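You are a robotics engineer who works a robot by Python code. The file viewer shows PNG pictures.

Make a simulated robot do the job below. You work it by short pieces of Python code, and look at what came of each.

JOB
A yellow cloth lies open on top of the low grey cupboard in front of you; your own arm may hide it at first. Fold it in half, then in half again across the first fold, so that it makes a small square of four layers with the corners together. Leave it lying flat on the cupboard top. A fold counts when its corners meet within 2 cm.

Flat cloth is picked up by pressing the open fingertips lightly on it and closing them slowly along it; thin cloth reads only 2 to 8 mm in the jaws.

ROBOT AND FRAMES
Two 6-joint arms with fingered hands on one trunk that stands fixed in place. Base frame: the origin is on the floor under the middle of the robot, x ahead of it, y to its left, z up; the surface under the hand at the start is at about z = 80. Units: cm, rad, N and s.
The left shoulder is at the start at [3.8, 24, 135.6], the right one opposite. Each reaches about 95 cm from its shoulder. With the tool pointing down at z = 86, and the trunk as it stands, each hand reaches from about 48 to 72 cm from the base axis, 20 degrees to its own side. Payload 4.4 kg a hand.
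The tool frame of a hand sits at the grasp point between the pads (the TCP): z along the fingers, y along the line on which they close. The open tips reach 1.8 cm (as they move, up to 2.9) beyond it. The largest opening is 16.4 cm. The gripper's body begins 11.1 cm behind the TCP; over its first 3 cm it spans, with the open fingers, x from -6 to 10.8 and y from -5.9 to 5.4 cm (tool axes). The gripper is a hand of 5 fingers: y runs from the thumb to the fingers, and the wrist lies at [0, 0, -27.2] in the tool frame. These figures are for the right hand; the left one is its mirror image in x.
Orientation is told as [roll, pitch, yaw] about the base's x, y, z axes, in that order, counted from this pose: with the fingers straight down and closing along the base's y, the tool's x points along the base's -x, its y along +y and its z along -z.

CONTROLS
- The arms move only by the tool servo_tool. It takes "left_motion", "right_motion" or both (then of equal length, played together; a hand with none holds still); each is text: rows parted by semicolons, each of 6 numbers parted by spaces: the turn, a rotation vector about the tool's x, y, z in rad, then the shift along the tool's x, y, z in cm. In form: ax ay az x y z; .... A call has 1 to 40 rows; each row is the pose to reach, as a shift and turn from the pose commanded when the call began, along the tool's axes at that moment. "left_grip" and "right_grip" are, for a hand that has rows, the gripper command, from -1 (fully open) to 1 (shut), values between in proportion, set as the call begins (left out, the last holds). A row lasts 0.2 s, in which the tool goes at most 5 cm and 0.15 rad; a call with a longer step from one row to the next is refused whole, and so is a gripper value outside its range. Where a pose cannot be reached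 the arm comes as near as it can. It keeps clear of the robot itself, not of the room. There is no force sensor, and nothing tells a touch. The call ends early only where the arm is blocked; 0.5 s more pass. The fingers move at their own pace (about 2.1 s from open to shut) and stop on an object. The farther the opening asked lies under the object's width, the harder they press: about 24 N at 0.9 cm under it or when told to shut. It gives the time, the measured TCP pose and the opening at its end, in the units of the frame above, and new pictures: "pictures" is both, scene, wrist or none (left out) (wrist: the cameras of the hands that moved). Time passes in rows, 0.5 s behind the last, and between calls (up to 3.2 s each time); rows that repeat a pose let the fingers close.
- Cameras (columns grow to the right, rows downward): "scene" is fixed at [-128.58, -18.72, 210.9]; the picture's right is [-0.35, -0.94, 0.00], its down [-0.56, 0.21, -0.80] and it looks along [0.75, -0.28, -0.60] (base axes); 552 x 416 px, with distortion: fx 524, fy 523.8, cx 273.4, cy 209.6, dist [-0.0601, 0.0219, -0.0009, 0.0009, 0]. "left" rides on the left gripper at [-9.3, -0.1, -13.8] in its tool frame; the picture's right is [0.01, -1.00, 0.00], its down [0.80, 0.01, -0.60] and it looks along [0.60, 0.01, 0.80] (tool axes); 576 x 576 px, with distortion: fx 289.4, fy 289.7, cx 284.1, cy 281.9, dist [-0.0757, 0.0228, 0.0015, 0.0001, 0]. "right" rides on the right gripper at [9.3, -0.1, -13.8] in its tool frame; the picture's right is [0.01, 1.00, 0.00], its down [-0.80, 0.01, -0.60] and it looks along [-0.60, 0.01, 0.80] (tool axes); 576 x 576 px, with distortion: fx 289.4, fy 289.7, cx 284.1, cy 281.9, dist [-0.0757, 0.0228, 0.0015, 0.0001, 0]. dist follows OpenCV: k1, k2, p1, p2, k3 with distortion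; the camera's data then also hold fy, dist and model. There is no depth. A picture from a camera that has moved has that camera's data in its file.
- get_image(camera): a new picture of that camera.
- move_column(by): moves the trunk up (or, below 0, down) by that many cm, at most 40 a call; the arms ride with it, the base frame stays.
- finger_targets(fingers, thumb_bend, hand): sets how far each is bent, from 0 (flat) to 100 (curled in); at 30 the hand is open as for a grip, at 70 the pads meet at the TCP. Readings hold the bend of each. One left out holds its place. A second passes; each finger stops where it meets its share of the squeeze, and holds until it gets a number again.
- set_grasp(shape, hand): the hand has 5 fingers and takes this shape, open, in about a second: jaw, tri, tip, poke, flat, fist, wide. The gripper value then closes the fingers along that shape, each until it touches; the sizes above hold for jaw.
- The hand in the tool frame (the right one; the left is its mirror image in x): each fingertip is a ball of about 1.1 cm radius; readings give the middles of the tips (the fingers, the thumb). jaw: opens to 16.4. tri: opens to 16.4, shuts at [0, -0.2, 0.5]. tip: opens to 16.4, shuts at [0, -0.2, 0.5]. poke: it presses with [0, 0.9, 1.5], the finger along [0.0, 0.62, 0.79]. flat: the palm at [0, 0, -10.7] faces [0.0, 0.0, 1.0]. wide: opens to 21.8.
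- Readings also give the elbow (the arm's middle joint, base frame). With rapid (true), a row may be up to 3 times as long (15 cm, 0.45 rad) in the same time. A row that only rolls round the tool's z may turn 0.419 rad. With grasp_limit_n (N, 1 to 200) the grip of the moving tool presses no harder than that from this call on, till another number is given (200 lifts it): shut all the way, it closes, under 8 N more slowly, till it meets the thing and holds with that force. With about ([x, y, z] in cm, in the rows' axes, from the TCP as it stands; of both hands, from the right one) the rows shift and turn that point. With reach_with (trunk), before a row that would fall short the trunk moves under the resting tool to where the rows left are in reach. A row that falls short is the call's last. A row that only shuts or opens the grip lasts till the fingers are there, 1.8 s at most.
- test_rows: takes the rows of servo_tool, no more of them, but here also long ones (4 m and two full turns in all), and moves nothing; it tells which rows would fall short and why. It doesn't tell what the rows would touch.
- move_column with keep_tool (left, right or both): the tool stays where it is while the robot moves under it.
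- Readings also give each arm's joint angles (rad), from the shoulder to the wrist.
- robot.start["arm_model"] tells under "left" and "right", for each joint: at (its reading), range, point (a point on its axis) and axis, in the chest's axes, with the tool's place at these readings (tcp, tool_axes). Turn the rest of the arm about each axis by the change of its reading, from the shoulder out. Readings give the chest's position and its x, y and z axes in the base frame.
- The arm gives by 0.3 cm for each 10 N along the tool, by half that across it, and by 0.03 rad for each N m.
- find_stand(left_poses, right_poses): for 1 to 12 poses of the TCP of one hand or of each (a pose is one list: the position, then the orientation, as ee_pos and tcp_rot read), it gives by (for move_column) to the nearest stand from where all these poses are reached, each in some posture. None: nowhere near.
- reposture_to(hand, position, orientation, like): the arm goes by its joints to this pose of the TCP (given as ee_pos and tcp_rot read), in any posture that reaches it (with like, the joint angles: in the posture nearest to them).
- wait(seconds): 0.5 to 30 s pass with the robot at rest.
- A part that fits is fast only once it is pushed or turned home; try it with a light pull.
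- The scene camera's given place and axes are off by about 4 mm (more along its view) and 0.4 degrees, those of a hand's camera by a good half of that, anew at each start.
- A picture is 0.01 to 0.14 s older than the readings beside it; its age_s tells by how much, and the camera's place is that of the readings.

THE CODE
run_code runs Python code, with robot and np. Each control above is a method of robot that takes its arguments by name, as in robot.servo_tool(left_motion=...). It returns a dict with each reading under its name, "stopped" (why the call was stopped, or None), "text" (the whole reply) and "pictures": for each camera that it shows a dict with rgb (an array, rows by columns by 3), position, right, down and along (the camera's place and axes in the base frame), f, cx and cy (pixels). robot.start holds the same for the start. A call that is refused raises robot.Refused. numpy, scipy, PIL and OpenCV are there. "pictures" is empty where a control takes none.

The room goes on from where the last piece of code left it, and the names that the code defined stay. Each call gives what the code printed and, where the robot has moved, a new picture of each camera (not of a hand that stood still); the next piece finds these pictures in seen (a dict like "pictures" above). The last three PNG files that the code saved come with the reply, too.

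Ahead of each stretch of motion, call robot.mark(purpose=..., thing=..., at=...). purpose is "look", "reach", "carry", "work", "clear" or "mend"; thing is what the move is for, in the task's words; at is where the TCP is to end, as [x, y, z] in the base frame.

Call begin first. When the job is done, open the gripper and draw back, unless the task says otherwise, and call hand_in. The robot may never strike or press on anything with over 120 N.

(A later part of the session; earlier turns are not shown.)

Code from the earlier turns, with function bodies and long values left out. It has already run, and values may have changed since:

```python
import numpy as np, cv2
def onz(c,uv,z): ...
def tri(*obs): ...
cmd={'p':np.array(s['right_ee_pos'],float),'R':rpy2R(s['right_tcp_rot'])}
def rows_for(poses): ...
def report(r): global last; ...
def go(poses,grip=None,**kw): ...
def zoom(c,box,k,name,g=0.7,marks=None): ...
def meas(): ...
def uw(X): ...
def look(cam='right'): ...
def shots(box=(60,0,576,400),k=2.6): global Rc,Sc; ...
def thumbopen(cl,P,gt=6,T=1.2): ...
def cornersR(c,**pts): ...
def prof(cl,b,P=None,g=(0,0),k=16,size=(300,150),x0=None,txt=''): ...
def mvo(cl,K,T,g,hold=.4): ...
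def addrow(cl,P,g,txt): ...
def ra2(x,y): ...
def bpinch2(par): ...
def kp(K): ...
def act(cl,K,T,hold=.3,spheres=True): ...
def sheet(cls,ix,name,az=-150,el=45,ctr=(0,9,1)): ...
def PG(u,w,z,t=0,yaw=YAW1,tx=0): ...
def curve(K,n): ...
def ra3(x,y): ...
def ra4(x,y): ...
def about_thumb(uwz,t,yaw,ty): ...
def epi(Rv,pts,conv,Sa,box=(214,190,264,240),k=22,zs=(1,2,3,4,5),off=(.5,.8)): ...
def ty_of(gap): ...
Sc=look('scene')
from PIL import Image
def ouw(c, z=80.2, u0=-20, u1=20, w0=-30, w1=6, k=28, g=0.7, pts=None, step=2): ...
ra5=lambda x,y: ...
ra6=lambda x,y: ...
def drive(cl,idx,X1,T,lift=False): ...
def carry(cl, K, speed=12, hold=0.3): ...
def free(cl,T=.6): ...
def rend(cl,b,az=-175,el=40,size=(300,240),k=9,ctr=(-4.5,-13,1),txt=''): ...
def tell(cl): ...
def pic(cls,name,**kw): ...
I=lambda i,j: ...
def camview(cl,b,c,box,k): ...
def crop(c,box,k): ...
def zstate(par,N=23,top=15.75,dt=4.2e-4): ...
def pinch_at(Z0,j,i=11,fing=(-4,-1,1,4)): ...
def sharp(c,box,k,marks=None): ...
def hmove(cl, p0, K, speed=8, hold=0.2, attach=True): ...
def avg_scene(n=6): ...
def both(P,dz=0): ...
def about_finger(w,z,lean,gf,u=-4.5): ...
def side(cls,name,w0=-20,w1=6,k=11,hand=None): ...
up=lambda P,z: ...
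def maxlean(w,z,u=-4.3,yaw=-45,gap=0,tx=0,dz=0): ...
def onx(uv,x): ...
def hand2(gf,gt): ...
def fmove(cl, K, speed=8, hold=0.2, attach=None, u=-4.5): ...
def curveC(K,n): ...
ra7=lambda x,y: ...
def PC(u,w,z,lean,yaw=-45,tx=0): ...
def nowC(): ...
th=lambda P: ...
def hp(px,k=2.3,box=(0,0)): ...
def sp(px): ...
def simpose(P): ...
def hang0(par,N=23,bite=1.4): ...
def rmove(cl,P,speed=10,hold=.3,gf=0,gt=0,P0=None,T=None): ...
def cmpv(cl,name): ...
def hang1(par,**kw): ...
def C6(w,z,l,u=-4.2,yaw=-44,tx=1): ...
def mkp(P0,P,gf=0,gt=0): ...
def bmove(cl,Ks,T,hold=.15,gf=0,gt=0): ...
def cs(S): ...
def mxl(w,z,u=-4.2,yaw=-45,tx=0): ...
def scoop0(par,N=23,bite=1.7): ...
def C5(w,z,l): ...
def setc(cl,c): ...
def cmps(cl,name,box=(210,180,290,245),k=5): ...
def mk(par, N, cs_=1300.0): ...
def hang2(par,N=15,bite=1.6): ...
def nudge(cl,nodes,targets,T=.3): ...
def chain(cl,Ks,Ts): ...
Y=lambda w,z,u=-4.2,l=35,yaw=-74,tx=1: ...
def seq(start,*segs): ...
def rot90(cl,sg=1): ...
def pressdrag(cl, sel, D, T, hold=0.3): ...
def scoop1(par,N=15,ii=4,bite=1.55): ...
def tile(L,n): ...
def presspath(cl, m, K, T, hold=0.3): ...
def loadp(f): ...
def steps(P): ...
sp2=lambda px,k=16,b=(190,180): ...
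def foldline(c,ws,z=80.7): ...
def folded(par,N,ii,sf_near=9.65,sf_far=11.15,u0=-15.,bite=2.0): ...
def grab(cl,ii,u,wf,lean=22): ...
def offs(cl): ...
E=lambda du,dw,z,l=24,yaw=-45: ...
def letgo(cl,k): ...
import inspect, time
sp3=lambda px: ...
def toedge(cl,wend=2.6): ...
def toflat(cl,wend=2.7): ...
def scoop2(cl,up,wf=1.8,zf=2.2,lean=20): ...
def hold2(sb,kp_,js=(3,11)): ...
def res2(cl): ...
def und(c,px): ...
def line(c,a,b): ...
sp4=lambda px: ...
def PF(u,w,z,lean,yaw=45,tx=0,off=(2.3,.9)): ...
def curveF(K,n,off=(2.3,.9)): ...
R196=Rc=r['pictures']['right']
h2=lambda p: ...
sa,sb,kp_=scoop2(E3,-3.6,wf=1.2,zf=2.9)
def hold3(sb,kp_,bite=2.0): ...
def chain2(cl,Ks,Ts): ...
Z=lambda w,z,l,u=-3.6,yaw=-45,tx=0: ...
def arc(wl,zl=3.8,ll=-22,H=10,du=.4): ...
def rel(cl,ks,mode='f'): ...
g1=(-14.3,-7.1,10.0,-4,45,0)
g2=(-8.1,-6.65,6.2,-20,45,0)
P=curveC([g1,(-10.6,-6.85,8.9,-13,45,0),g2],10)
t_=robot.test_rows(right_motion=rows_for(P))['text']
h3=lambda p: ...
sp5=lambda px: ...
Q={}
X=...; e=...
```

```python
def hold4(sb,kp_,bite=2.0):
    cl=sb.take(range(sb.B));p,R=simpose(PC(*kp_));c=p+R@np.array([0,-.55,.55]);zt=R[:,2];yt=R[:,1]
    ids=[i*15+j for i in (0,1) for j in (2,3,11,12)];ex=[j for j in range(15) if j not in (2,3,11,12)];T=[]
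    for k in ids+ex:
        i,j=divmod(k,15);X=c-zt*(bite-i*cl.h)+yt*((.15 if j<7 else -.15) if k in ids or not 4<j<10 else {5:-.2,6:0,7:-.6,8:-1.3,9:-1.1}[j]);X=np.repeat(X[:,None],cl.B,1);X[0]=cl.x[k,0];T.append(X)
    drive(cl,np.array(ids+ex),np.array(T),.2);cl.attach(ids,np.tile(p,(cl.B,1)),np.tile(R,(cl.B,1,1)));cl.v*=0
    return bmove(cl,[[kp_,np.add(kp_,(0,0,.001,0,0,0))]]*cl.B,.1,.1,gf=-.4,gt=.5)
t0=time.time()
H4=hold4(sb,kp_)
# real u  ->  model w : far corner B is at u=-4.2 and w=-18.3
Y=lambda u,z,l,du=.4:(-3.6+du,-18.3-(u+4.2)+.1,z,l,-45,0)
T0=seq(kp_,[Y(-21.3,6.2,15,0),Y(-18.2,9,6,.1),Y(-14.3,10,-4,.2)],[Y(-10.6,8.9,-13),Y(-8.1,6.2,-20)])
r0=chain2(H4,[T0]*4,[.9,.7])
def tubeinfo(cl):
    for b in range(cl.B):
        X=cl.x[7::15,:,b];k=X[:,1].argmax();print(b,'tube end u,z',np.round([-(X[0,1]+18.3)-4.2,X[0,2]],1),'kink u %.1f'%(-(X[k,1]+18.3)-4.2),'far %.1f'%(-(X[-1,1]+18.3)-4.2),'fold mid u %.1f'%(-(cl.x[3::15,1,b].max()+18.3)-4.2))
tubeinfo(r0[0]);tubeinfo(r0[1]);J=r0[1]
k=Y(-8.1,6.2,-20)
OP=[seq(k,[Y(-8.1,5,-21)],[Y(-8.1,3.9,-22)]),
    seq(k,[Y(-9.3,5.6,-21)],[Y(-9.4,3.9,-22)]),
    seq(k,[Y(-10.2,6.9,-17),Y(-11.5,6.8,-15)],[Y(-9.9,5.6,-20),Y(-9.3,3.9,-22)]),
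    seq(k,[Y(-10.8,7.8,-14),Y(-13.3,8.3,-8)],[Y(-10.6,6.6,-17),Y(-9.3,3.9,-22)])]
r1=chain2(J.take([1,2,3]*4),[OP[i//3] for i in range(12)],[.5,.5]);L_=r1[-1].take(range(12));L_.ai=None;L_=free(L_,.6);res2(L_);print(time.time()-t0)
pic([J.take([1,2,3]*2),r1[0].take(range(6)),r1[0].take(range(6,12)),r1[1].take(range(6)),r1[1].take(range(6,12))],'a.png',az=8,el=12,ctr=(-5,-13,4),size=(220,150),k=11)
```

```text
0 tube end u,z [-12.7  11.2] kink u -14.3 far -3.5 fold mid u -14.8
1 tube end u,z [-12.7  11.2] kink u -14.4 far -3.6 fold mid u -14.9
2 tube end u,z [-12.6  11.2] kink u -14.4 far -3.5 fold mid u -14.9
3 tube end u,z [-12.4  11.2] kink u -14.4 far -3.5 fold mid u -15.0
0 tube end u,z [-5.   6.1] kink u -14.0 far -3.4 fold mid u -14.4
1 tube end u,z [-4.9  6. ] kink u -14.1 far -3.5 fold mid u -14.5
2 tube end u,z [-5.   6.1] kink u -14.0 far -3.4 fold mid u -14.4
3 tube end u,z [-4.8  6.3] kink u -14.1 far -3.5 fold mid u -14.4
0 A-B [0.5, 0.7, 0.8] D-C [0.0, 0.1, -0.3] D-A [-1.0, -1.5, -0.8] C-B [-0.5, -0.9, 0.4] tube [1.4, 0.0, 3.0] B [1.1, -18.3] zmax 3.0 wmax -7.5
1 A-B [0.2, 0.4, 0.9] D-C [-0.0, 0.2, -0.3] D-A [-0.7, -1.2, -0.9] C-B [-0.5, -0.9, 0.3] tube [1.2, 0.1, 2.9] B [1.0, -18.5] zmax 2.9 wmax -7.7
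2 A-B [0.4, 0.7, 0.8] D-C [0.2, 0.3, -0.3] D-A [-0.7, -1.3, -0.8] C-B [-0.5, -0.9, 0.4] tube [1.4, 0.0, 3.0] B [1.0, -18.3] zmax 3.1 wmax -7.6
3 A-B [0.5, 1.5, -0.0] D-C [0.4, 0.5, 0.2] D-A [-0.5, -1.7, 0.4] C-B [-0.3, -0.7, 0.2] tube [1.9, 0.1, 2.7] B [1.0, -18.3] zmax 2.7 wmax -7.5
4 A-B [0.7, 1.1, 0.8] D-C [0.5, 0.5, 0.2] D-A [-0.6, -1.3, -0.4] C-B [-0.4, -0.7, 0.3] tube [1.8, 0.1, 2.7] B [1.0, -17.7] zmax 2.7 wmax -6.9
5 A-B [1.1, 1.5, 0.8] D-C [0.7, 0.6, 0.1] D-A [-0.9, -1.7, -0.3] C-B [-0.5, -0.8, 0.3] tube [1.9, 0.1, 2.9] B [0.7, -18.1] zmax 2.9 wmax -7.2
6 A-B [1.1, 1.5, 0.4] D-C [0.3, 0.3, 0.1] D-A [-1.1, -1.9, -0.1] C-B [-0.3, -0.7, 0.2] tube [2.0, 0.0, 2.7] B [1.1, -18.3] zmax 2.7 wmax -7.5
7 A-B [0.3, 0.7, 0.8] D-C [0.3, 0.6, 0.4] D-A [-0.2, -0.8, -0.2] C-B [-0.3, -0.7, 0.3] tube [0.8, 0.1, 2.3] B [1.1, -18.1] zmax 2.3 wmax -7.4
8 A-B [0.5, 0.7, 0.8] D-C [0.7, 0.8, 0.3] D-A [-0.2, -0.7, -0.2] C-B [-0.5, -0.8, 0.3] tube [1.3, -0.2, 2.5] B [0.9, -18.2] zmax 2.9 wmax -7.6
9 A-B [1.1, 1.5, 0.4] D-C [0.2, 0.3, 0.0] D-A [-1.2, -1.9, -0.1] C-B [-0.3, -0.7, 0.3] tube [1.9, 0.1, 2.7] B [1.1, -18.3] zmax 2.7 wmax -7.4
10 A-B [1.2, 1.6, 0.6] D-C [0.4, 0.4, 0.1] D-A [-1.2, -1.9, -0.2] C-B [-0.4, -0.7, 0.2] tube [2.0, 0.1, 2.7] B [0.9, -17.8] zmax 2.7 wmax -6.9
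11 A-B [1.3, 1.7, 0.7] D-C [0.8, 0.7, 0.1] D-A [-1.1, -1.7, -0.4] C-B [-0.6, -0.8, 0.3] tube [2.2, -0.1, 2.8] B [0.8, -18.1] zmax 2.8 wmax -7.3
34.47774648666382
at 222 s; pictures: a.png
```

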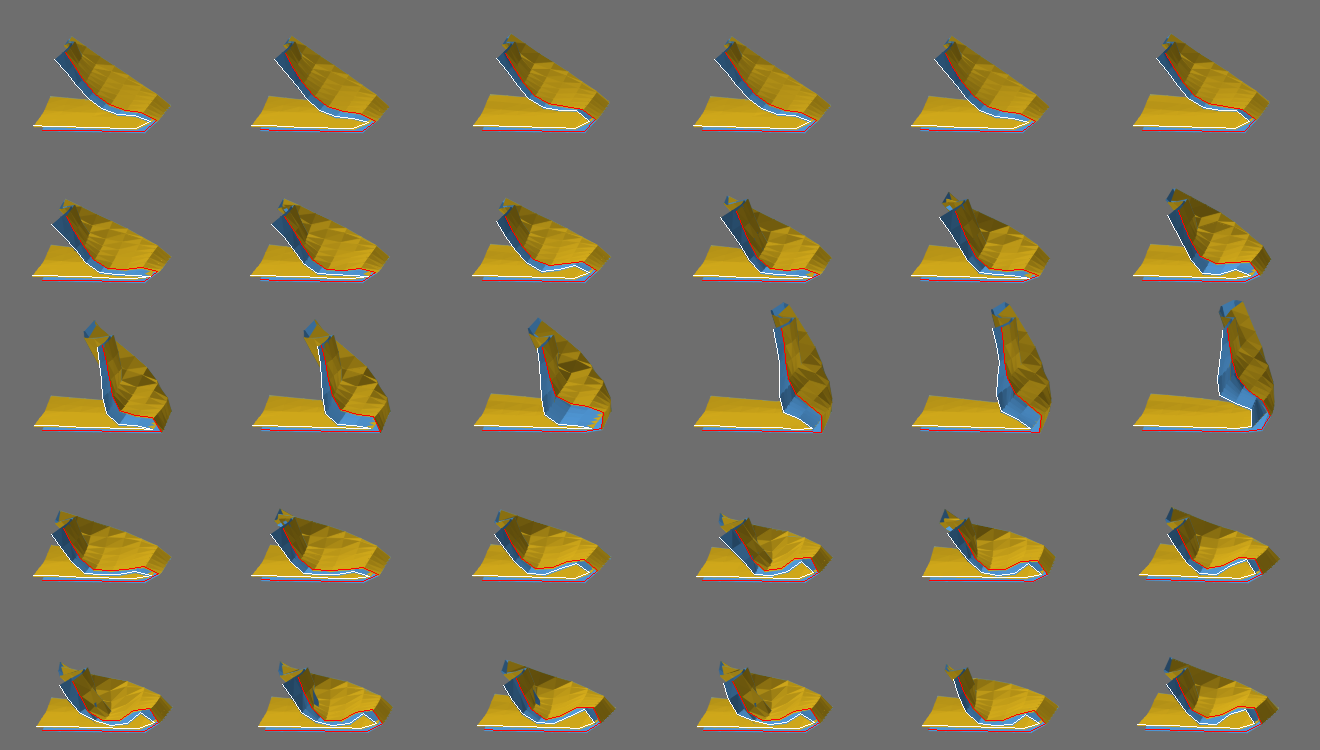

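```python
g3=(-8.75,-6.7,3.9,-22,44,0)
P=curveC([g2,(-8.65,-6.7,5.2,-21,44.3,0),g3],6)
print(steps(P))
robot.mark(purpose='work',thing='yellow cloth',at=np.round(P[-1][0],1).tolist())
r=go(P)
shots((60,60,460,400),3)
Image.fromarray(ouw(Rc,80.6,-20,2,-18,2,44)).save('c.png')
Image.fromarray(sharp(Sc,(195,190,260,245),17)).save('b.png')
```

```text
(np.float64(0.49), 0.008)
t 223.7 stopped None pos [ 36.85 -58.19  83.74] err [-0.   -0.25 -0.28] rot err [ 0.4   0.02 -0.06] gap 3.46 bend [71.0, 70.0]
 tips [[4.29, 0.85, 0.49], [1.46, 0.78, 0.44], [-1.49, 0.79, 0.4], [-4.24, 0.75, 0.33], [-0.02, -1.66, 0.6]] q [0.286, 0.901, 0.0, 0.99, -2.107, 1.801, 0.447]
 tips world [[33.09, -60.48, 83.6], [35.18, -58.57, 83.62], [37.31, -56.52, 83.66], [39.33, -54.65, 83.71], [37.78, -59.13, 82.57]]
at 224 s; pictures: scene, right, a.png, c.png, b.png
```

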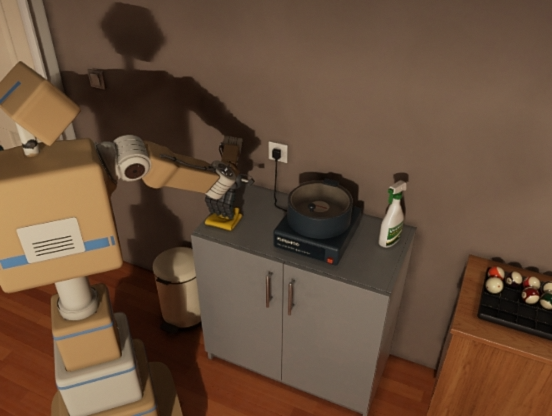

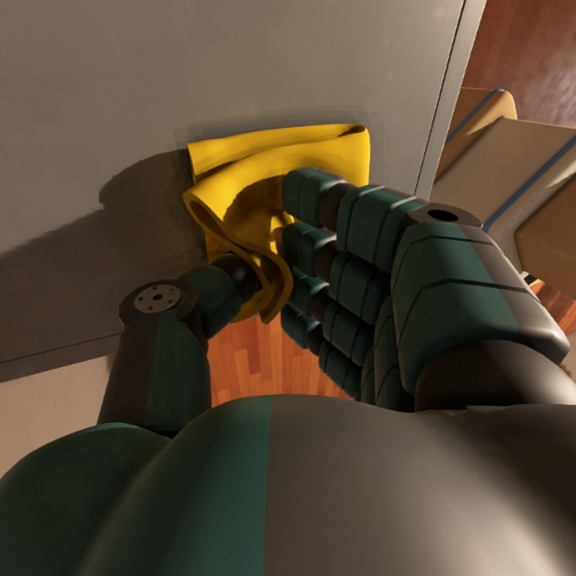

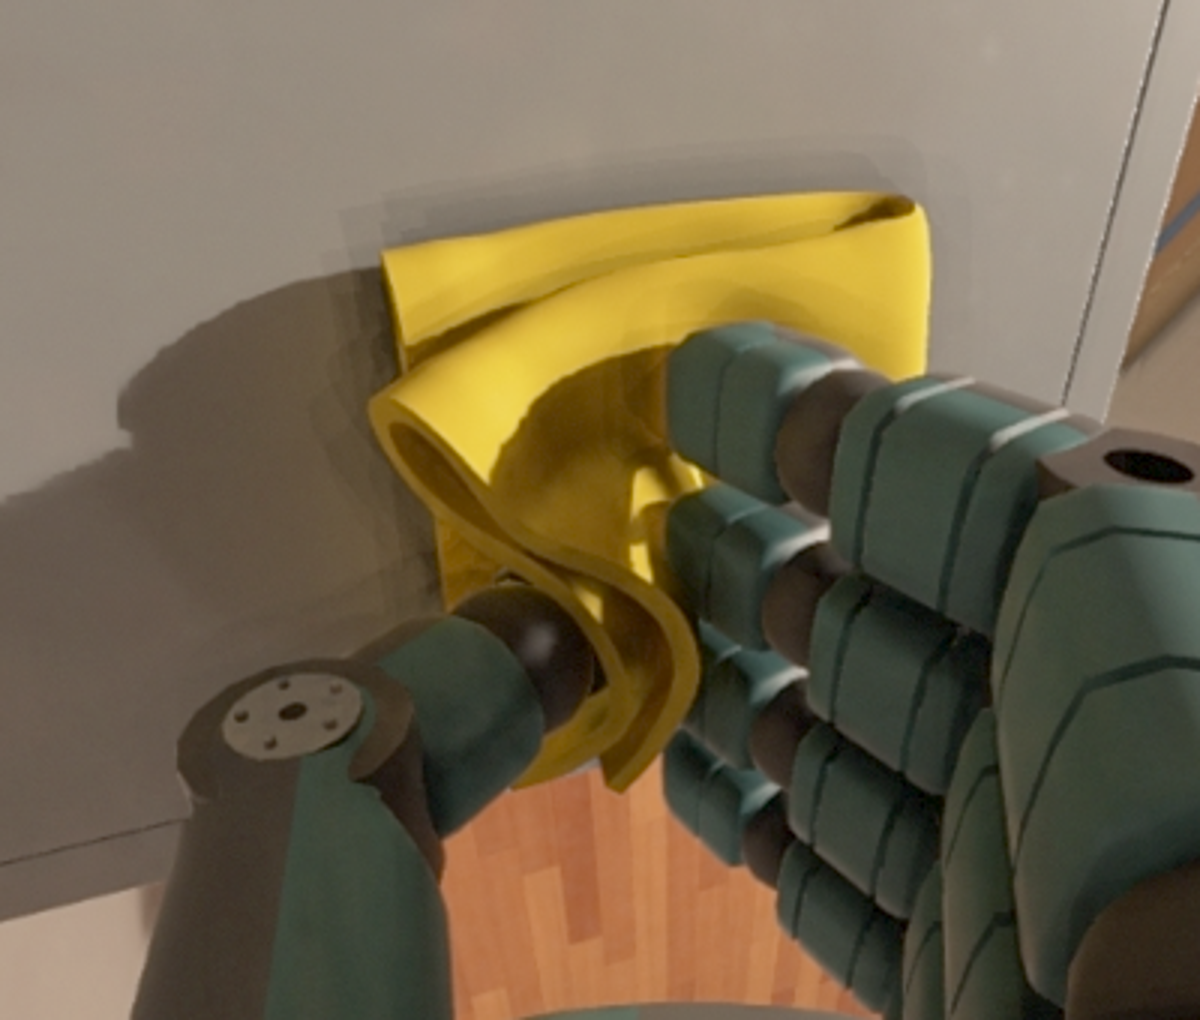

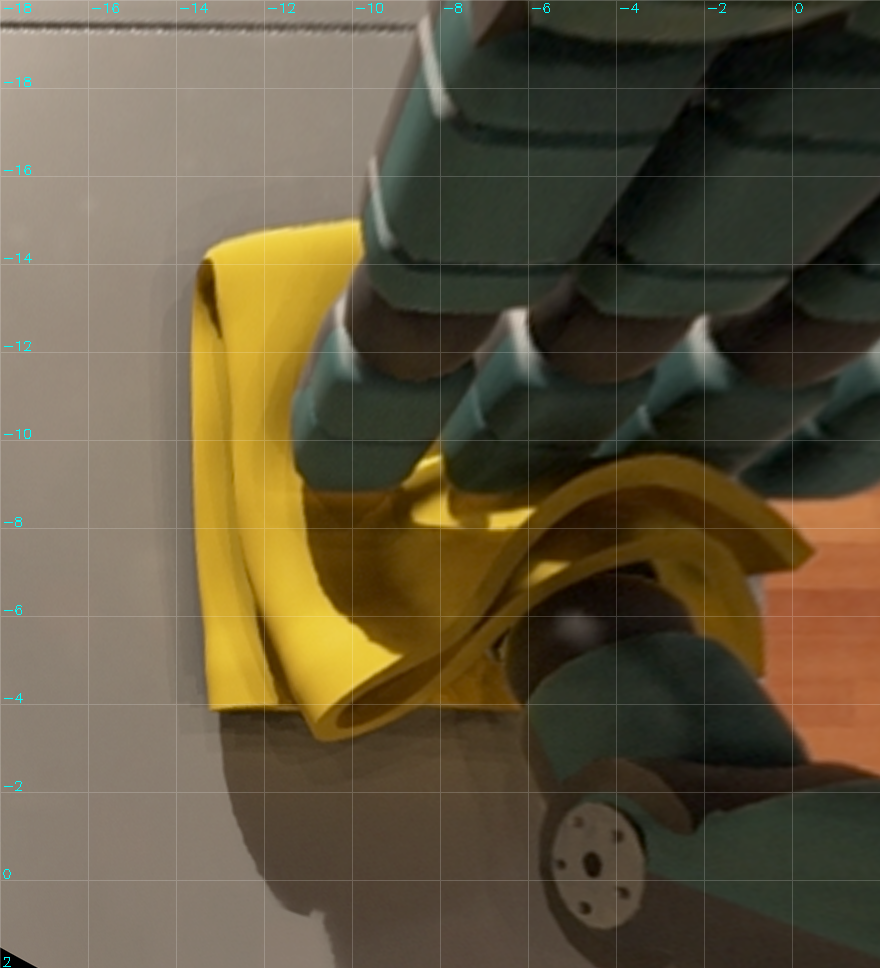

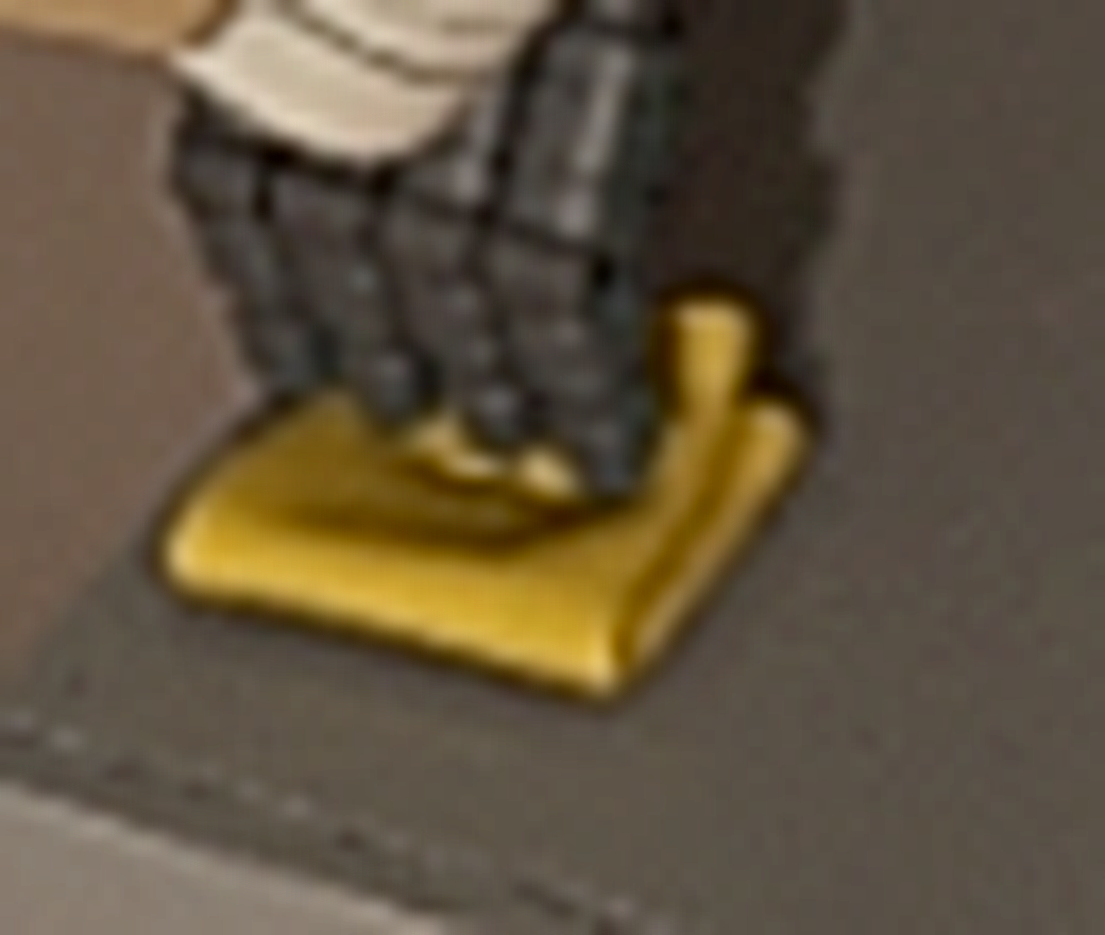

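```python
R199=Rc;S199=Sc
g4_=(-7.7,-6.7,3.95,-24,44.5,0)
P=curveC([g3,g4_],4)
robot.mark(purpose='work',thing='yellow cloth',at=np.round(P[-1][0],1).tolist())
r=go(P)
Rpre=look('right')['pictures']['right'];zoom(Rpre,(60,60,460,400),2.6,'c.png',.6)
robot.mark(purpose='clear',thing='yellow cloth',at=np.round(P[-1][0],1).tolist())
r=robot.finger_targets(fingers=63,thumb_bend=68,hand='right');report(r)
shots((60,60,460,400),3)
Image.fromarray(sharp(Sc,(195,190,260,245),17)).save('b.png')
```

```text
t 225.5 stopped None pos [ 37.68 -58.76  83.84] err [ 0.08 -0.07 -0.2 ] rot err [ 0.34  0.   -0.15] gap 3.44 bend [71.0, 70.0]
 tips [[4.29, 0.85, 0.49], [1.46, 0.78, 0.44], [-1.49, 0.79, 0.4], [-4.24, 0.75, 0.33], [-0.02, -1.7, 0.53]] q [0.375, 0.883, 0.0, 0.841, -2.159, 1.822, 0.358]
 tips world [[33.94, -61.08, 83.73], [36.02, -59.15, 83.75], [38.12, -57.08, 83.79], [40.12, -55.2, 83.84], [38.64, -59.7, 82.67]]
t 226.8 stopped None pos [ 37.4  -58.77  83.76] err [-0.2  -0.08 -0.28] rot err [ 0.34  0.   -0.15] gap 4.55 bend [64.0, 67.0]
 tips [[4.35, 2.35, 0.64], [1.4, 2.37, 0.69], [-1.42, 2.38, 0.72], [-4.28, 2.45, 0.67], [-0.1, -1.8, 0.22]] q [0.37, 0.885, 0.0, 0.848, -2.154, 1.822, 0.361]
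 tips world [[32.61, -60.11, 84.11], [34.68, -58.01, 84.08], [36.68, -56.02, 84.06], [38.68, -53.98, 84.13], [38.57, -59.81, 82.84]]
at 227 s; pictures: scene, right, c.png, a.png, b.png
```

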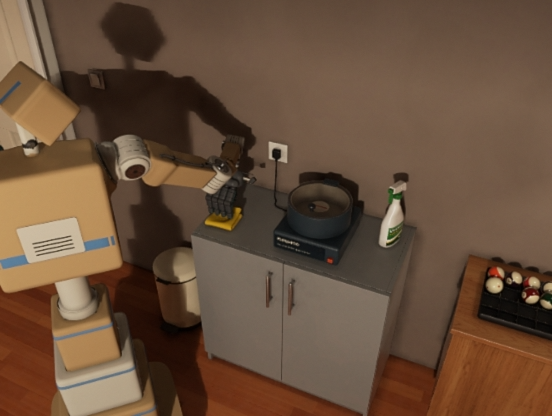

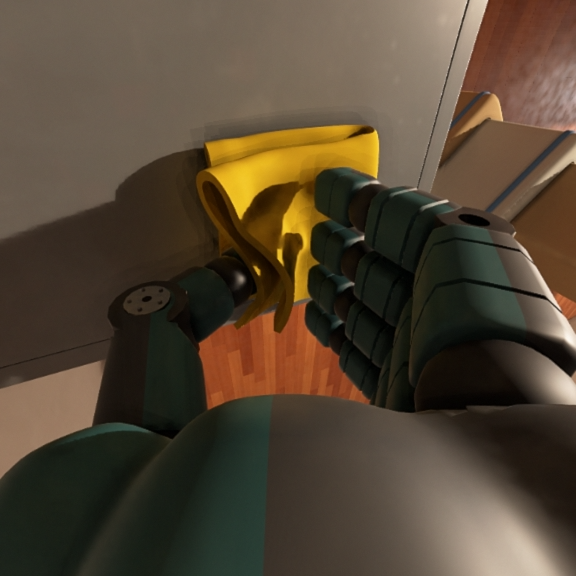

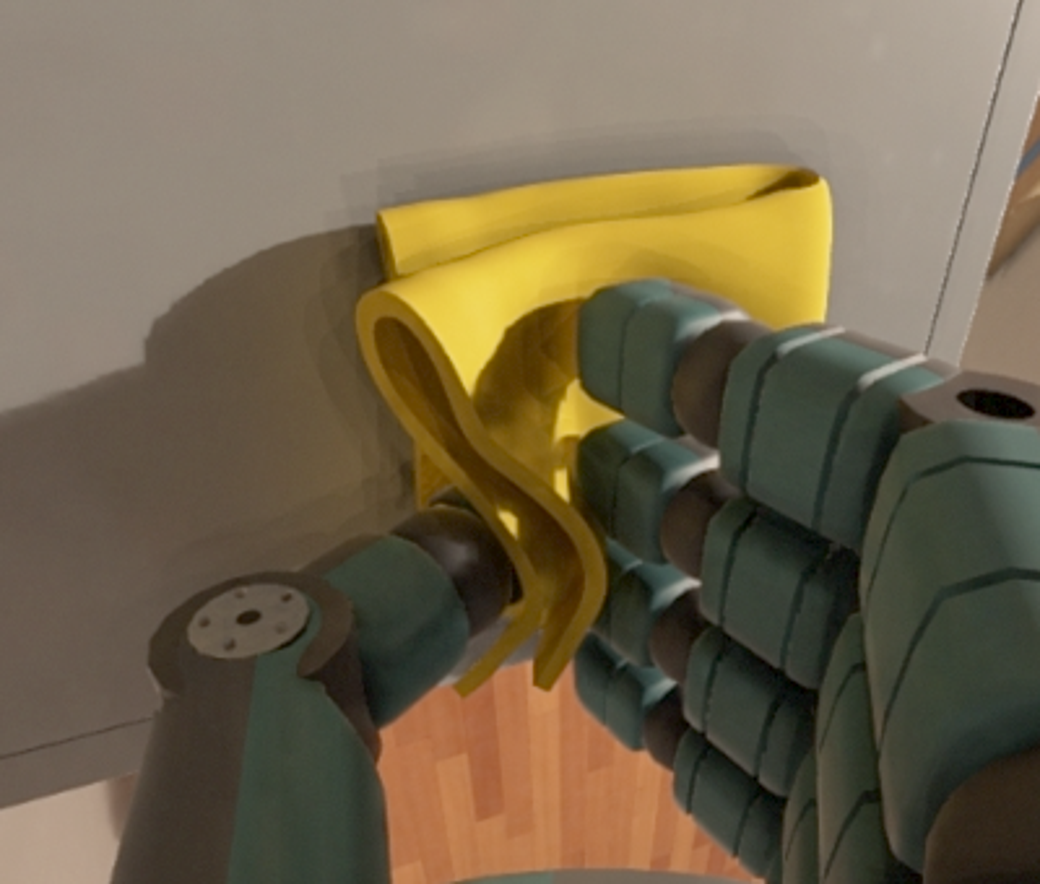

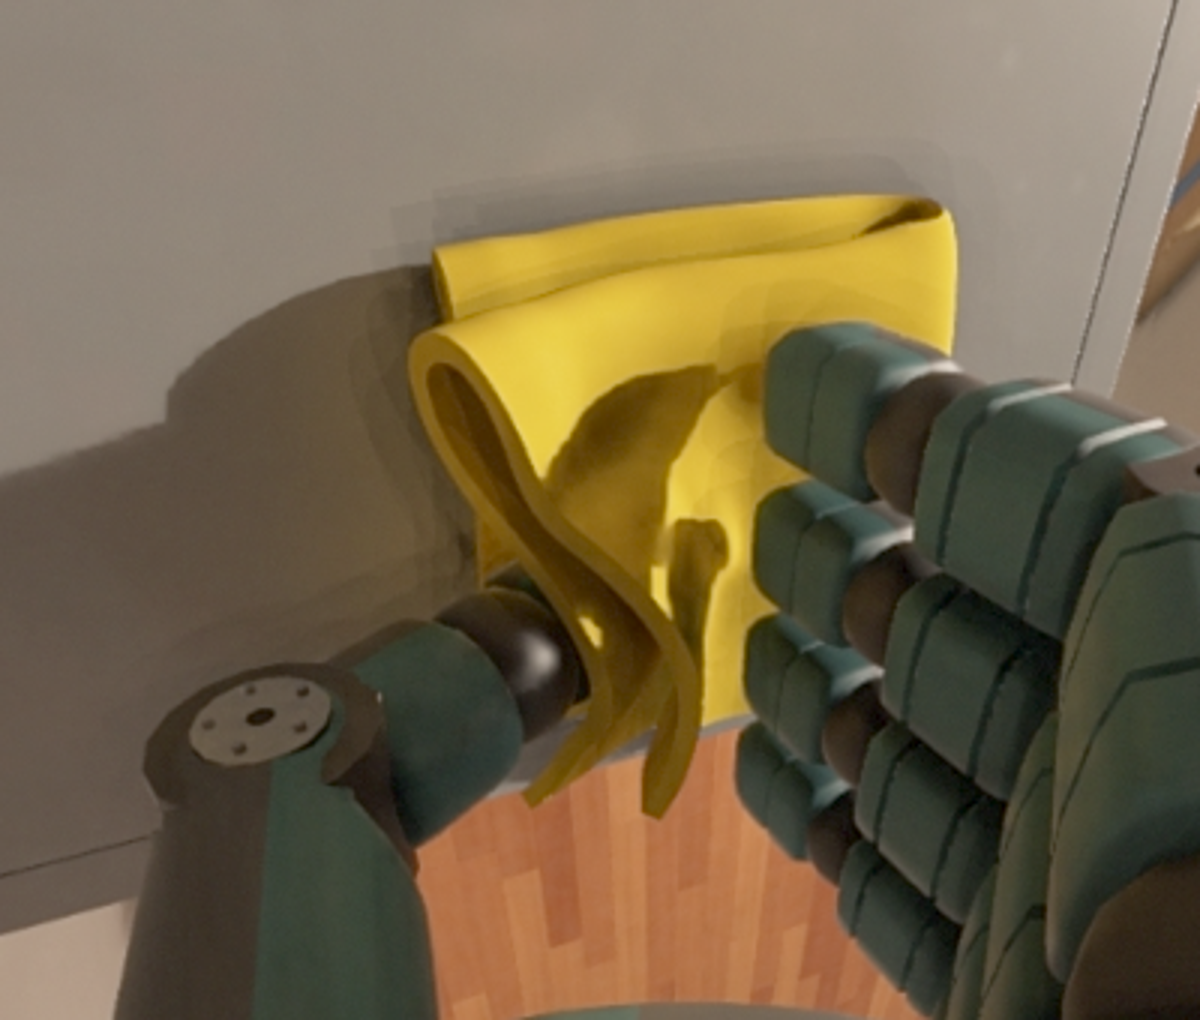

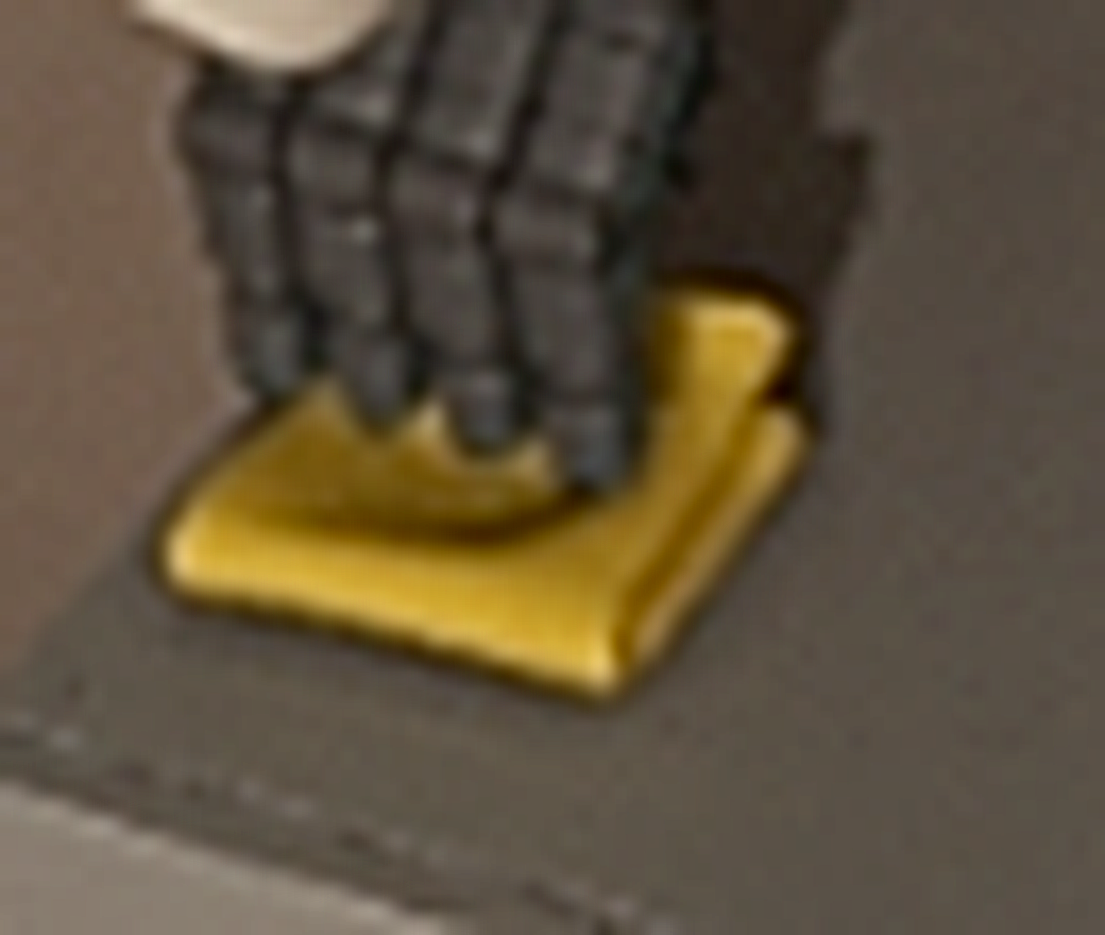

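```python
R200=Rc;S200=Sc
offb=(2.38,.68)
b0=tuple(uw(cmd['p']+cmd['R']@np.array([0,*offb])))+(-24,44.5,0);print(np.round(b0,2))
b1=(-1.2,-5.6,7.0,2,45,0)
P=curveF([b0,(-6.5,-6.2,4.1,-16,45,0),(-3.8,-5.7,3.9,-7,45,0),(-1.8,-5.6,4.5,-2,45,0),b1],14,offb)
for p,R in P: print(np.round(uw(p+R@np.array([0,*offb])),1),np.round(uw(p+R@np.array([0,-1.8,.22])),1))
print(steps(P));t_=robot.test_rows(right_motion=rows_for(P))['text'];print(t_)
if t_.startswith('every row'):
    robot.mark(purpose='clear',thing='yellow cloth',at=np.round(P[-1][0],1).tolist())
    r=go(P)
    shots((150,40,550,380),3)
    Image.fromarray(sharp(Sc,(195,190,260,245),17)).save('b.png')
```

```text
[ -9.37  -6.69   4.39 -24.    44.5    0.  ]
[-8.9 -6.6  4.3] [-4.9 -6.6  3.1]
[-8.4 -6.5  4.3] [-4.3 -6.5  3.2]
[-7.7 -6.4  4.2] [-3.6 -6.4  3.2]
[-7.  -6.3  4.1] [-2.8 -6.3  3.3]
[-6.2 -6.1  4.1] [-2.  -6.1  3.4]
[-5.3 -6.   4. ] [-1.2 -6.   3.6]
[-4.5 -5.8  3.9] [-0.3 -5.8  3.7]
[-3.6 -5.7  3.9] [ 0.6 -5.7  3.9]
[-2.6 -5.6  4.1] [ 1.6 -5.6  4.2]
[-1.9 -5.6  4.4] [ 2.3 -5.6  4.7]
[-1.6 -5.6  4.9] [ 2.6 -5.6  5.3]
[-1.3 -5.6  5.6] [ 2.8 -5.6  6.1]
[-1.2 -5.6  6.4] [ 2.9 -5.6  6.9]
[-1.2 -5.6  7. ] [ 3.  -5.6  7.6]
(np.float64(1.04), 0.051)
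every row is in reach
right fingertips at the last pose, as now bent (base frame): [[39.2, -65.0, 86.7], [41.3, -62.9, 86.7], [43.3, -60.9, 86.7], [45.3, -58.9, 86.7], [45.3, -65.0, 87.3]]
t 230.8 stopped None pos [ 44.09 -63.62  87.58] err [ 0.   -0.01 -0.18] rot err [ 0.23  0.11 -0.15] gap 4.61 bend [63.0, 67.0]
 tips [[4.27, 2.44, 0.6], [1.43, 2.49, 0.66], [-1.39, 2.5, 0.55], [-4.36, 2.45, 0.55], [-0.1, -1.8, 0.22]] q [0.209, 0.99, 0.0, 1.244, -2.197, 1.546, 0.572]
 tips world [[39.37, -64.95, 86.89], [41.33, -62.9, 86.83], [43.31, -60.89, 86.93], [45.44, -58.82, 86.93], [45.44, -64.82, 87.43]]
at 231 s; pictures: scene, right, a.png, b.png
```

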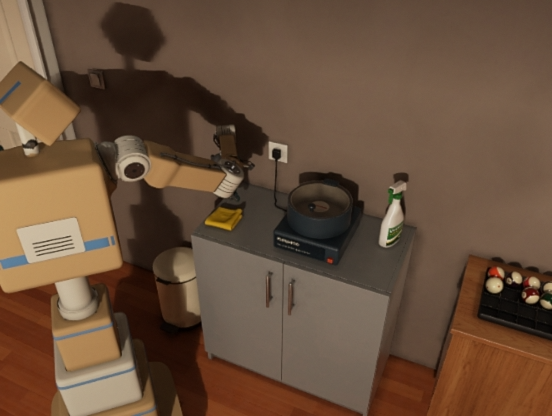

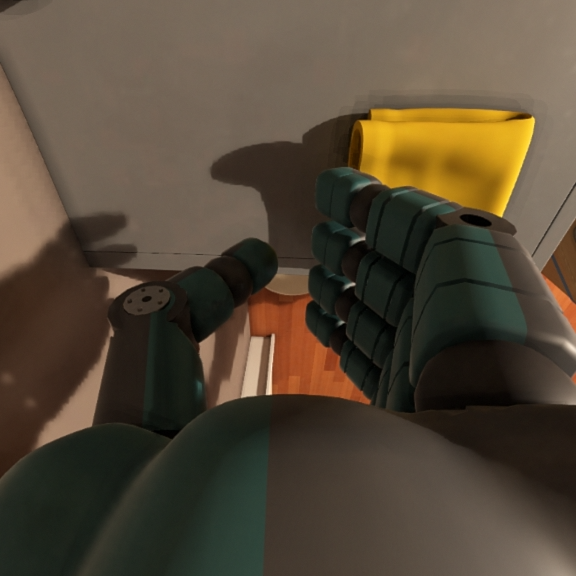

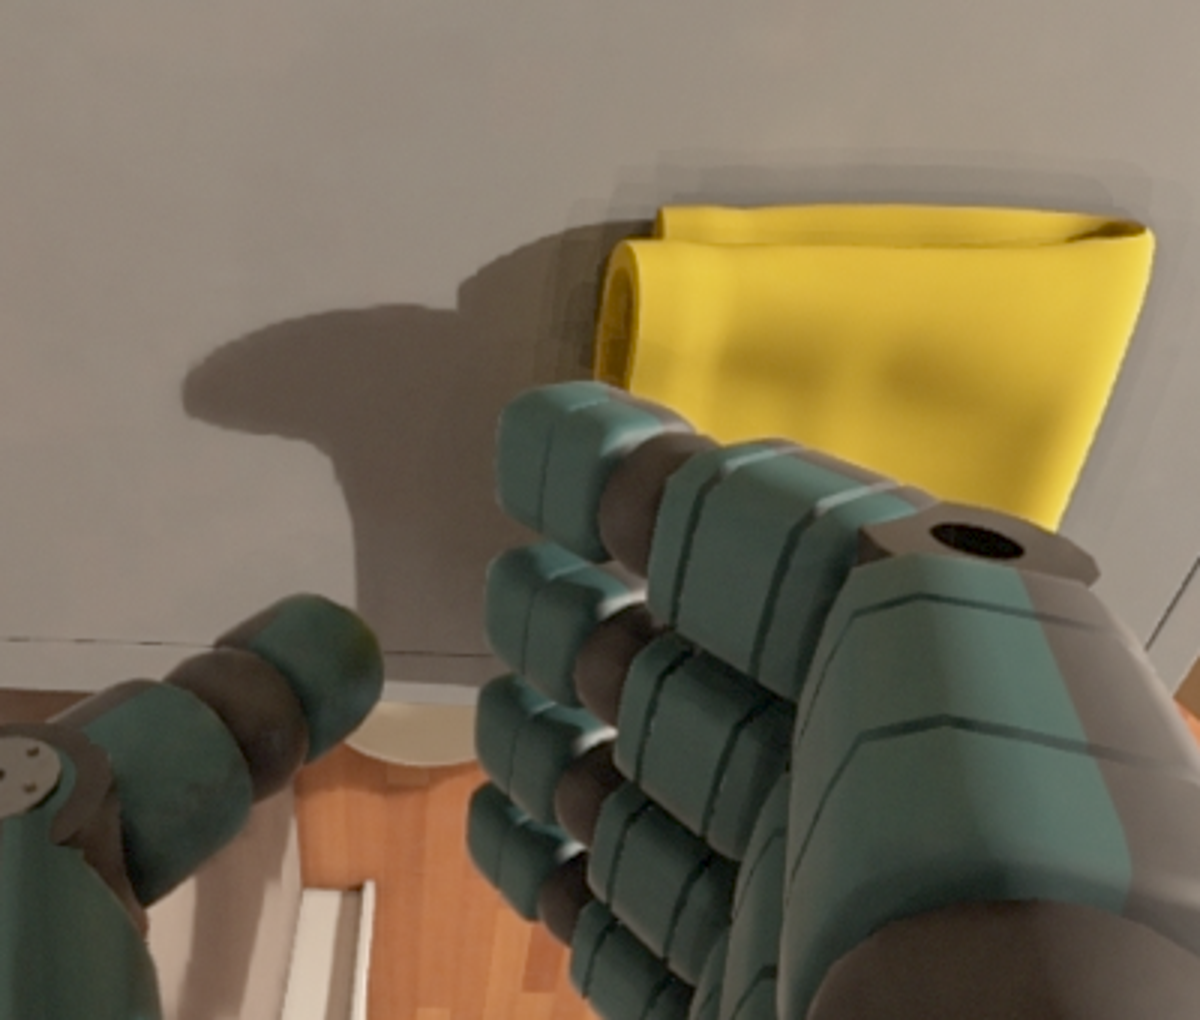

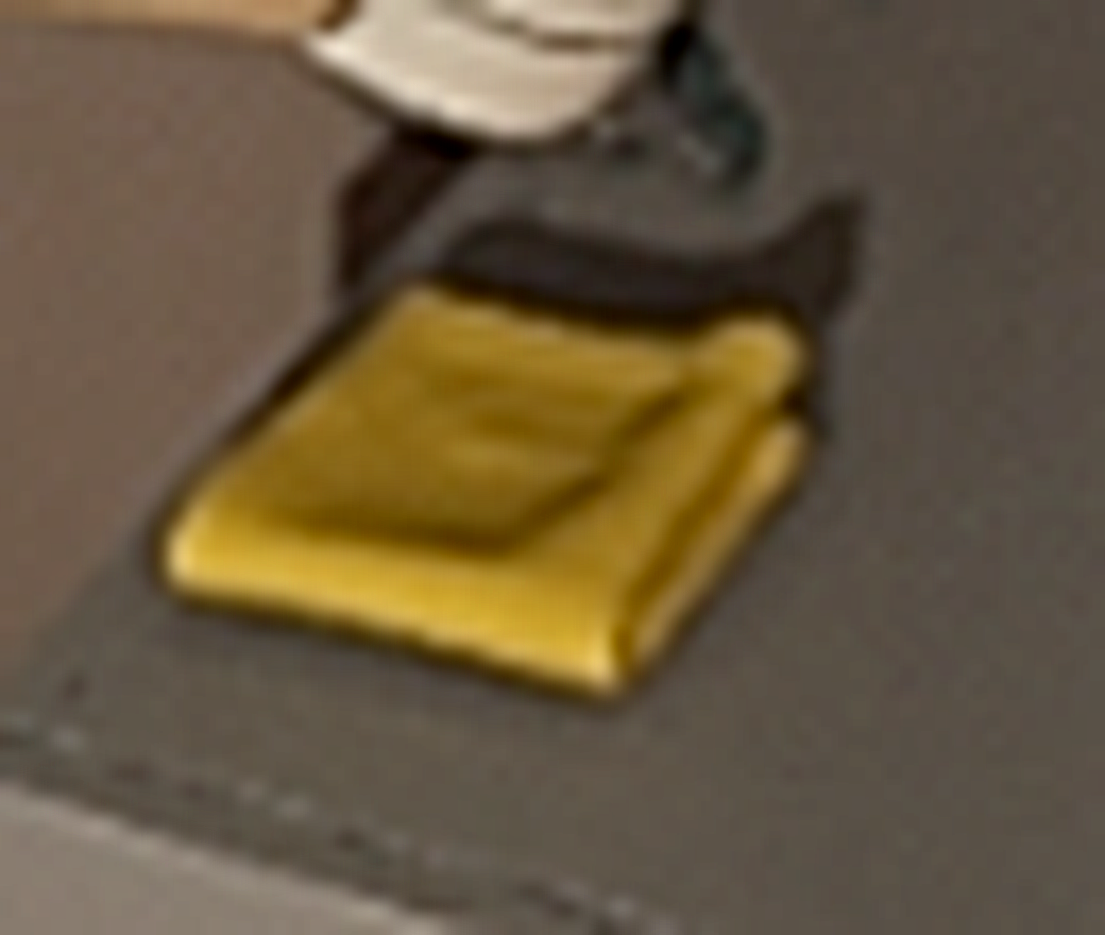

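```python
R201=Rc;S201=Sc
b2=(1.5,5.5,5.5,-3,45,0)
P=curveF([b1,(.3,0,7.2,0,45,0),b2],9,offb)
print(steps(P));t_=robot.test_rows(right_motion=rows_for(P))['text'];print(t_)
if t_.startswith('every row'):
    robot.mark(purpose='clear',thing='yellow cloth',at=np.round(P[-1][0],1).tolist())
    r=go(P)
    shots((250,0,576,260),3.6)
    print('cam',np.round(uw(np.array(Rc['position'])),2))
    Image.fromarray(ouw(Rc,81,-17,1,-15,1,56,step=1)).save('b.png')
```

```text
(np.float64(1.58), 0.013)
every row is in reach
right fingertips at the last pose, as now bent (base frame): [[49.0, -59.0, 85.4], [51.0, -57.0, 85.4], [53.0, -55.0, 85.4], [55.1, -52.9, 85.3], [55.1, -59.0, 85.5]]
t 233.7 stopped None pos [ 53.83 -57.91  85.82] err [-0.06 -0.2  -0.23] rot err [ 0.19  0.18 -0.14] gap 4.61 bend [63.0, 67.0]
 tips [[4.27, 2.44, 0.6], [1.43, 2.49, 0.66], [-1.39, 2.5, 0.55], [-4.36, 2.45, 0.55], [-0.1, -1.8, 0.22]] q [0.593, 0.757, 0.0, 0.824, -2.459, 1.6, 0.463]
 tips world [[49.07, -59.2, 85.35], [51.03, -57.15, 85.29], [53.02, -55.15, 85.39], [55.15, -53.08, 85.38], [55.17, -59.1, 85.51]]
cam [ 4.7  -3.95 19.45]
at 234 s; pictures: scene, right, a.png, b.png
```

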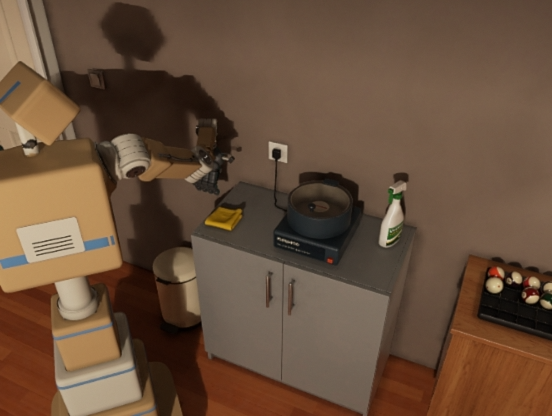

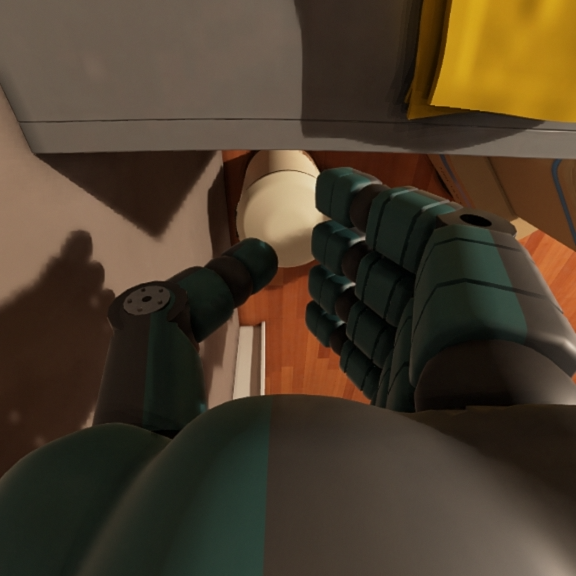

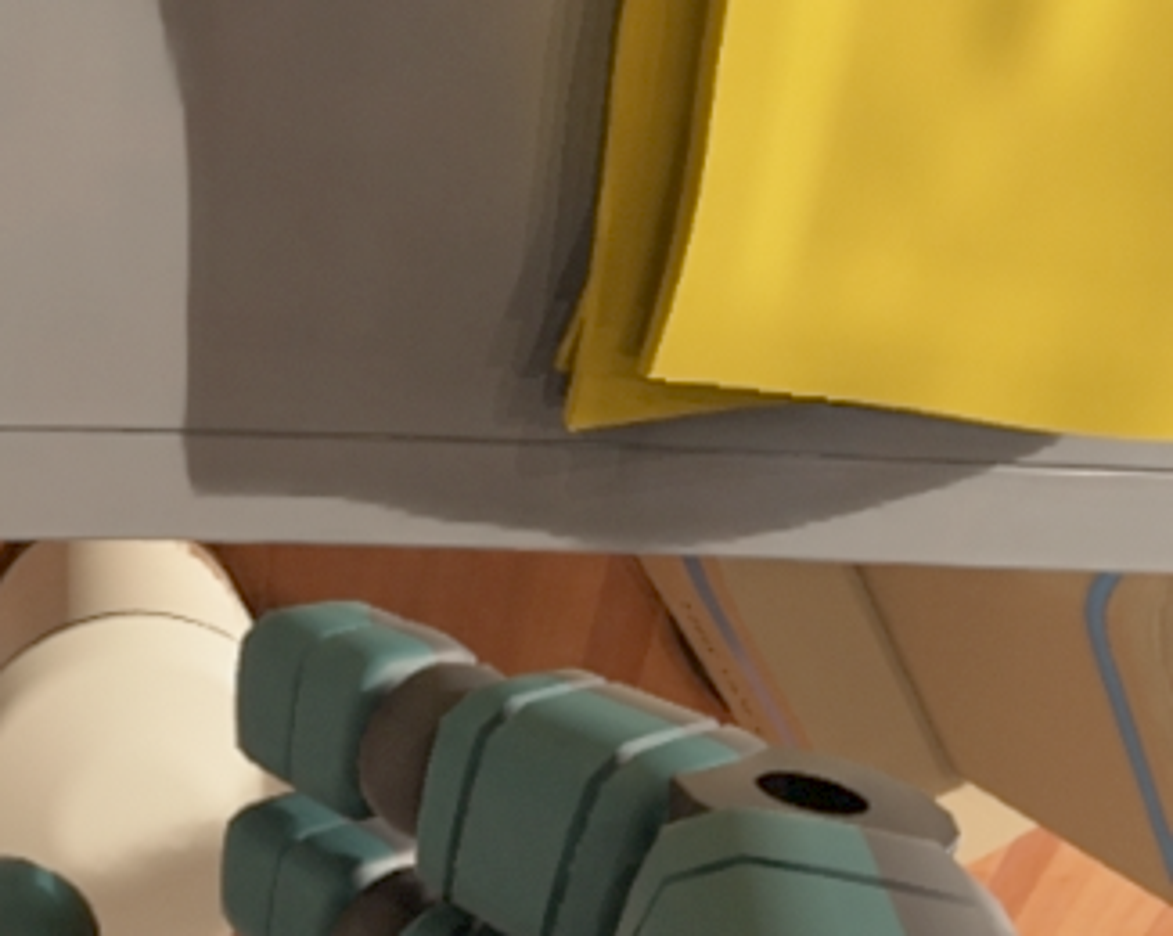

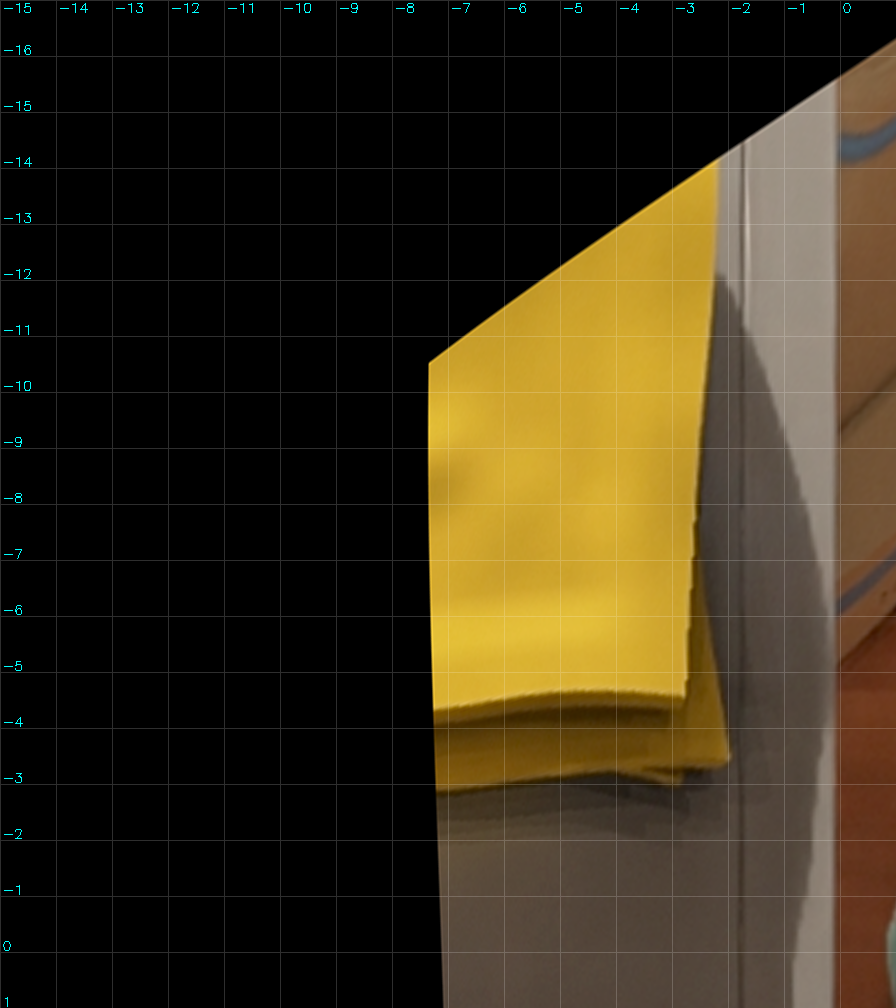

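```python
R202=Rc;S202=Sc
h4=lambda p:hp(p,3.6,(250,0))
Image.fromarray(sharp(Rc,(395,70,455,130),16)).save('a.png')
Image.fromarray(sharp(Sc,(200,200,250,235),22)).save('b.png')
for b in [(412,288),(405,295),(420,285)]:
    X,e=tri((Rc,h4((652,377))),(Sc,sp5(b)));print('A',np.round(uw(X),2),e)
for nm,p in [('A',(652,377)),('D',(572,430)),('C',(558,368))]:
    print(nm,[np.round(uw(onz(Rc,h4(p),80+z)),2).tolist() for z in (.5,1,1.5,2,2.5,3)])
X,e=tri((R201,hp((630,243),3,(150,40))),(Sc,sp5((800,340))));print('upper tube end',np.round(uw(X),2),e)
X,e=tri((R201,hp((662,210),3,(150,40))),(Sc,sp5((808,432))));print('lower tube end',np.round(uw(X),2),e)
```

```text
A [-3.78 -2.89  2.63] [0.01, 0.01]
A [-3.9  -2.82  2.46] [0.05, 0.05]
A [-3.69 -2.98  2.72] [0.1, 0.1]
A [[-4.86, -2.75, 0.5], [-4.61, -2.78, 1.0], [-4.36, -2.81, 1.5], [-4.11, -2.84, 2.0], [-3.85, -2.87, 2.5], [-3.6, -2.9, 3.0]]
D [[-3.7, -1.91, 0.5], [-3.48, -1.97, 1.0], [-3.26, -2.02, 1.5], [-3.04, -2.07, 2.0], [-2.82, -2.13, 2.5], [-2.59, -2.18, 3.0]]
C [[-3.24, -2.81, 0.5], [-3.03, -2.84, 1.0], [-2.82, -2.87, 1.5], [-2.61, -2.9, 2.0], [-2.4, -2.93, 2.5], [-2.19, -2.96, 3.0]]
upper tube end [ -2.74 -12.98   3.48] [0.03, 0.03]
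lower tube end [ -3.63 -13.46   1.5 ] [0.13, 0.13]
at 234 s; pictures: a.png, b.png
```

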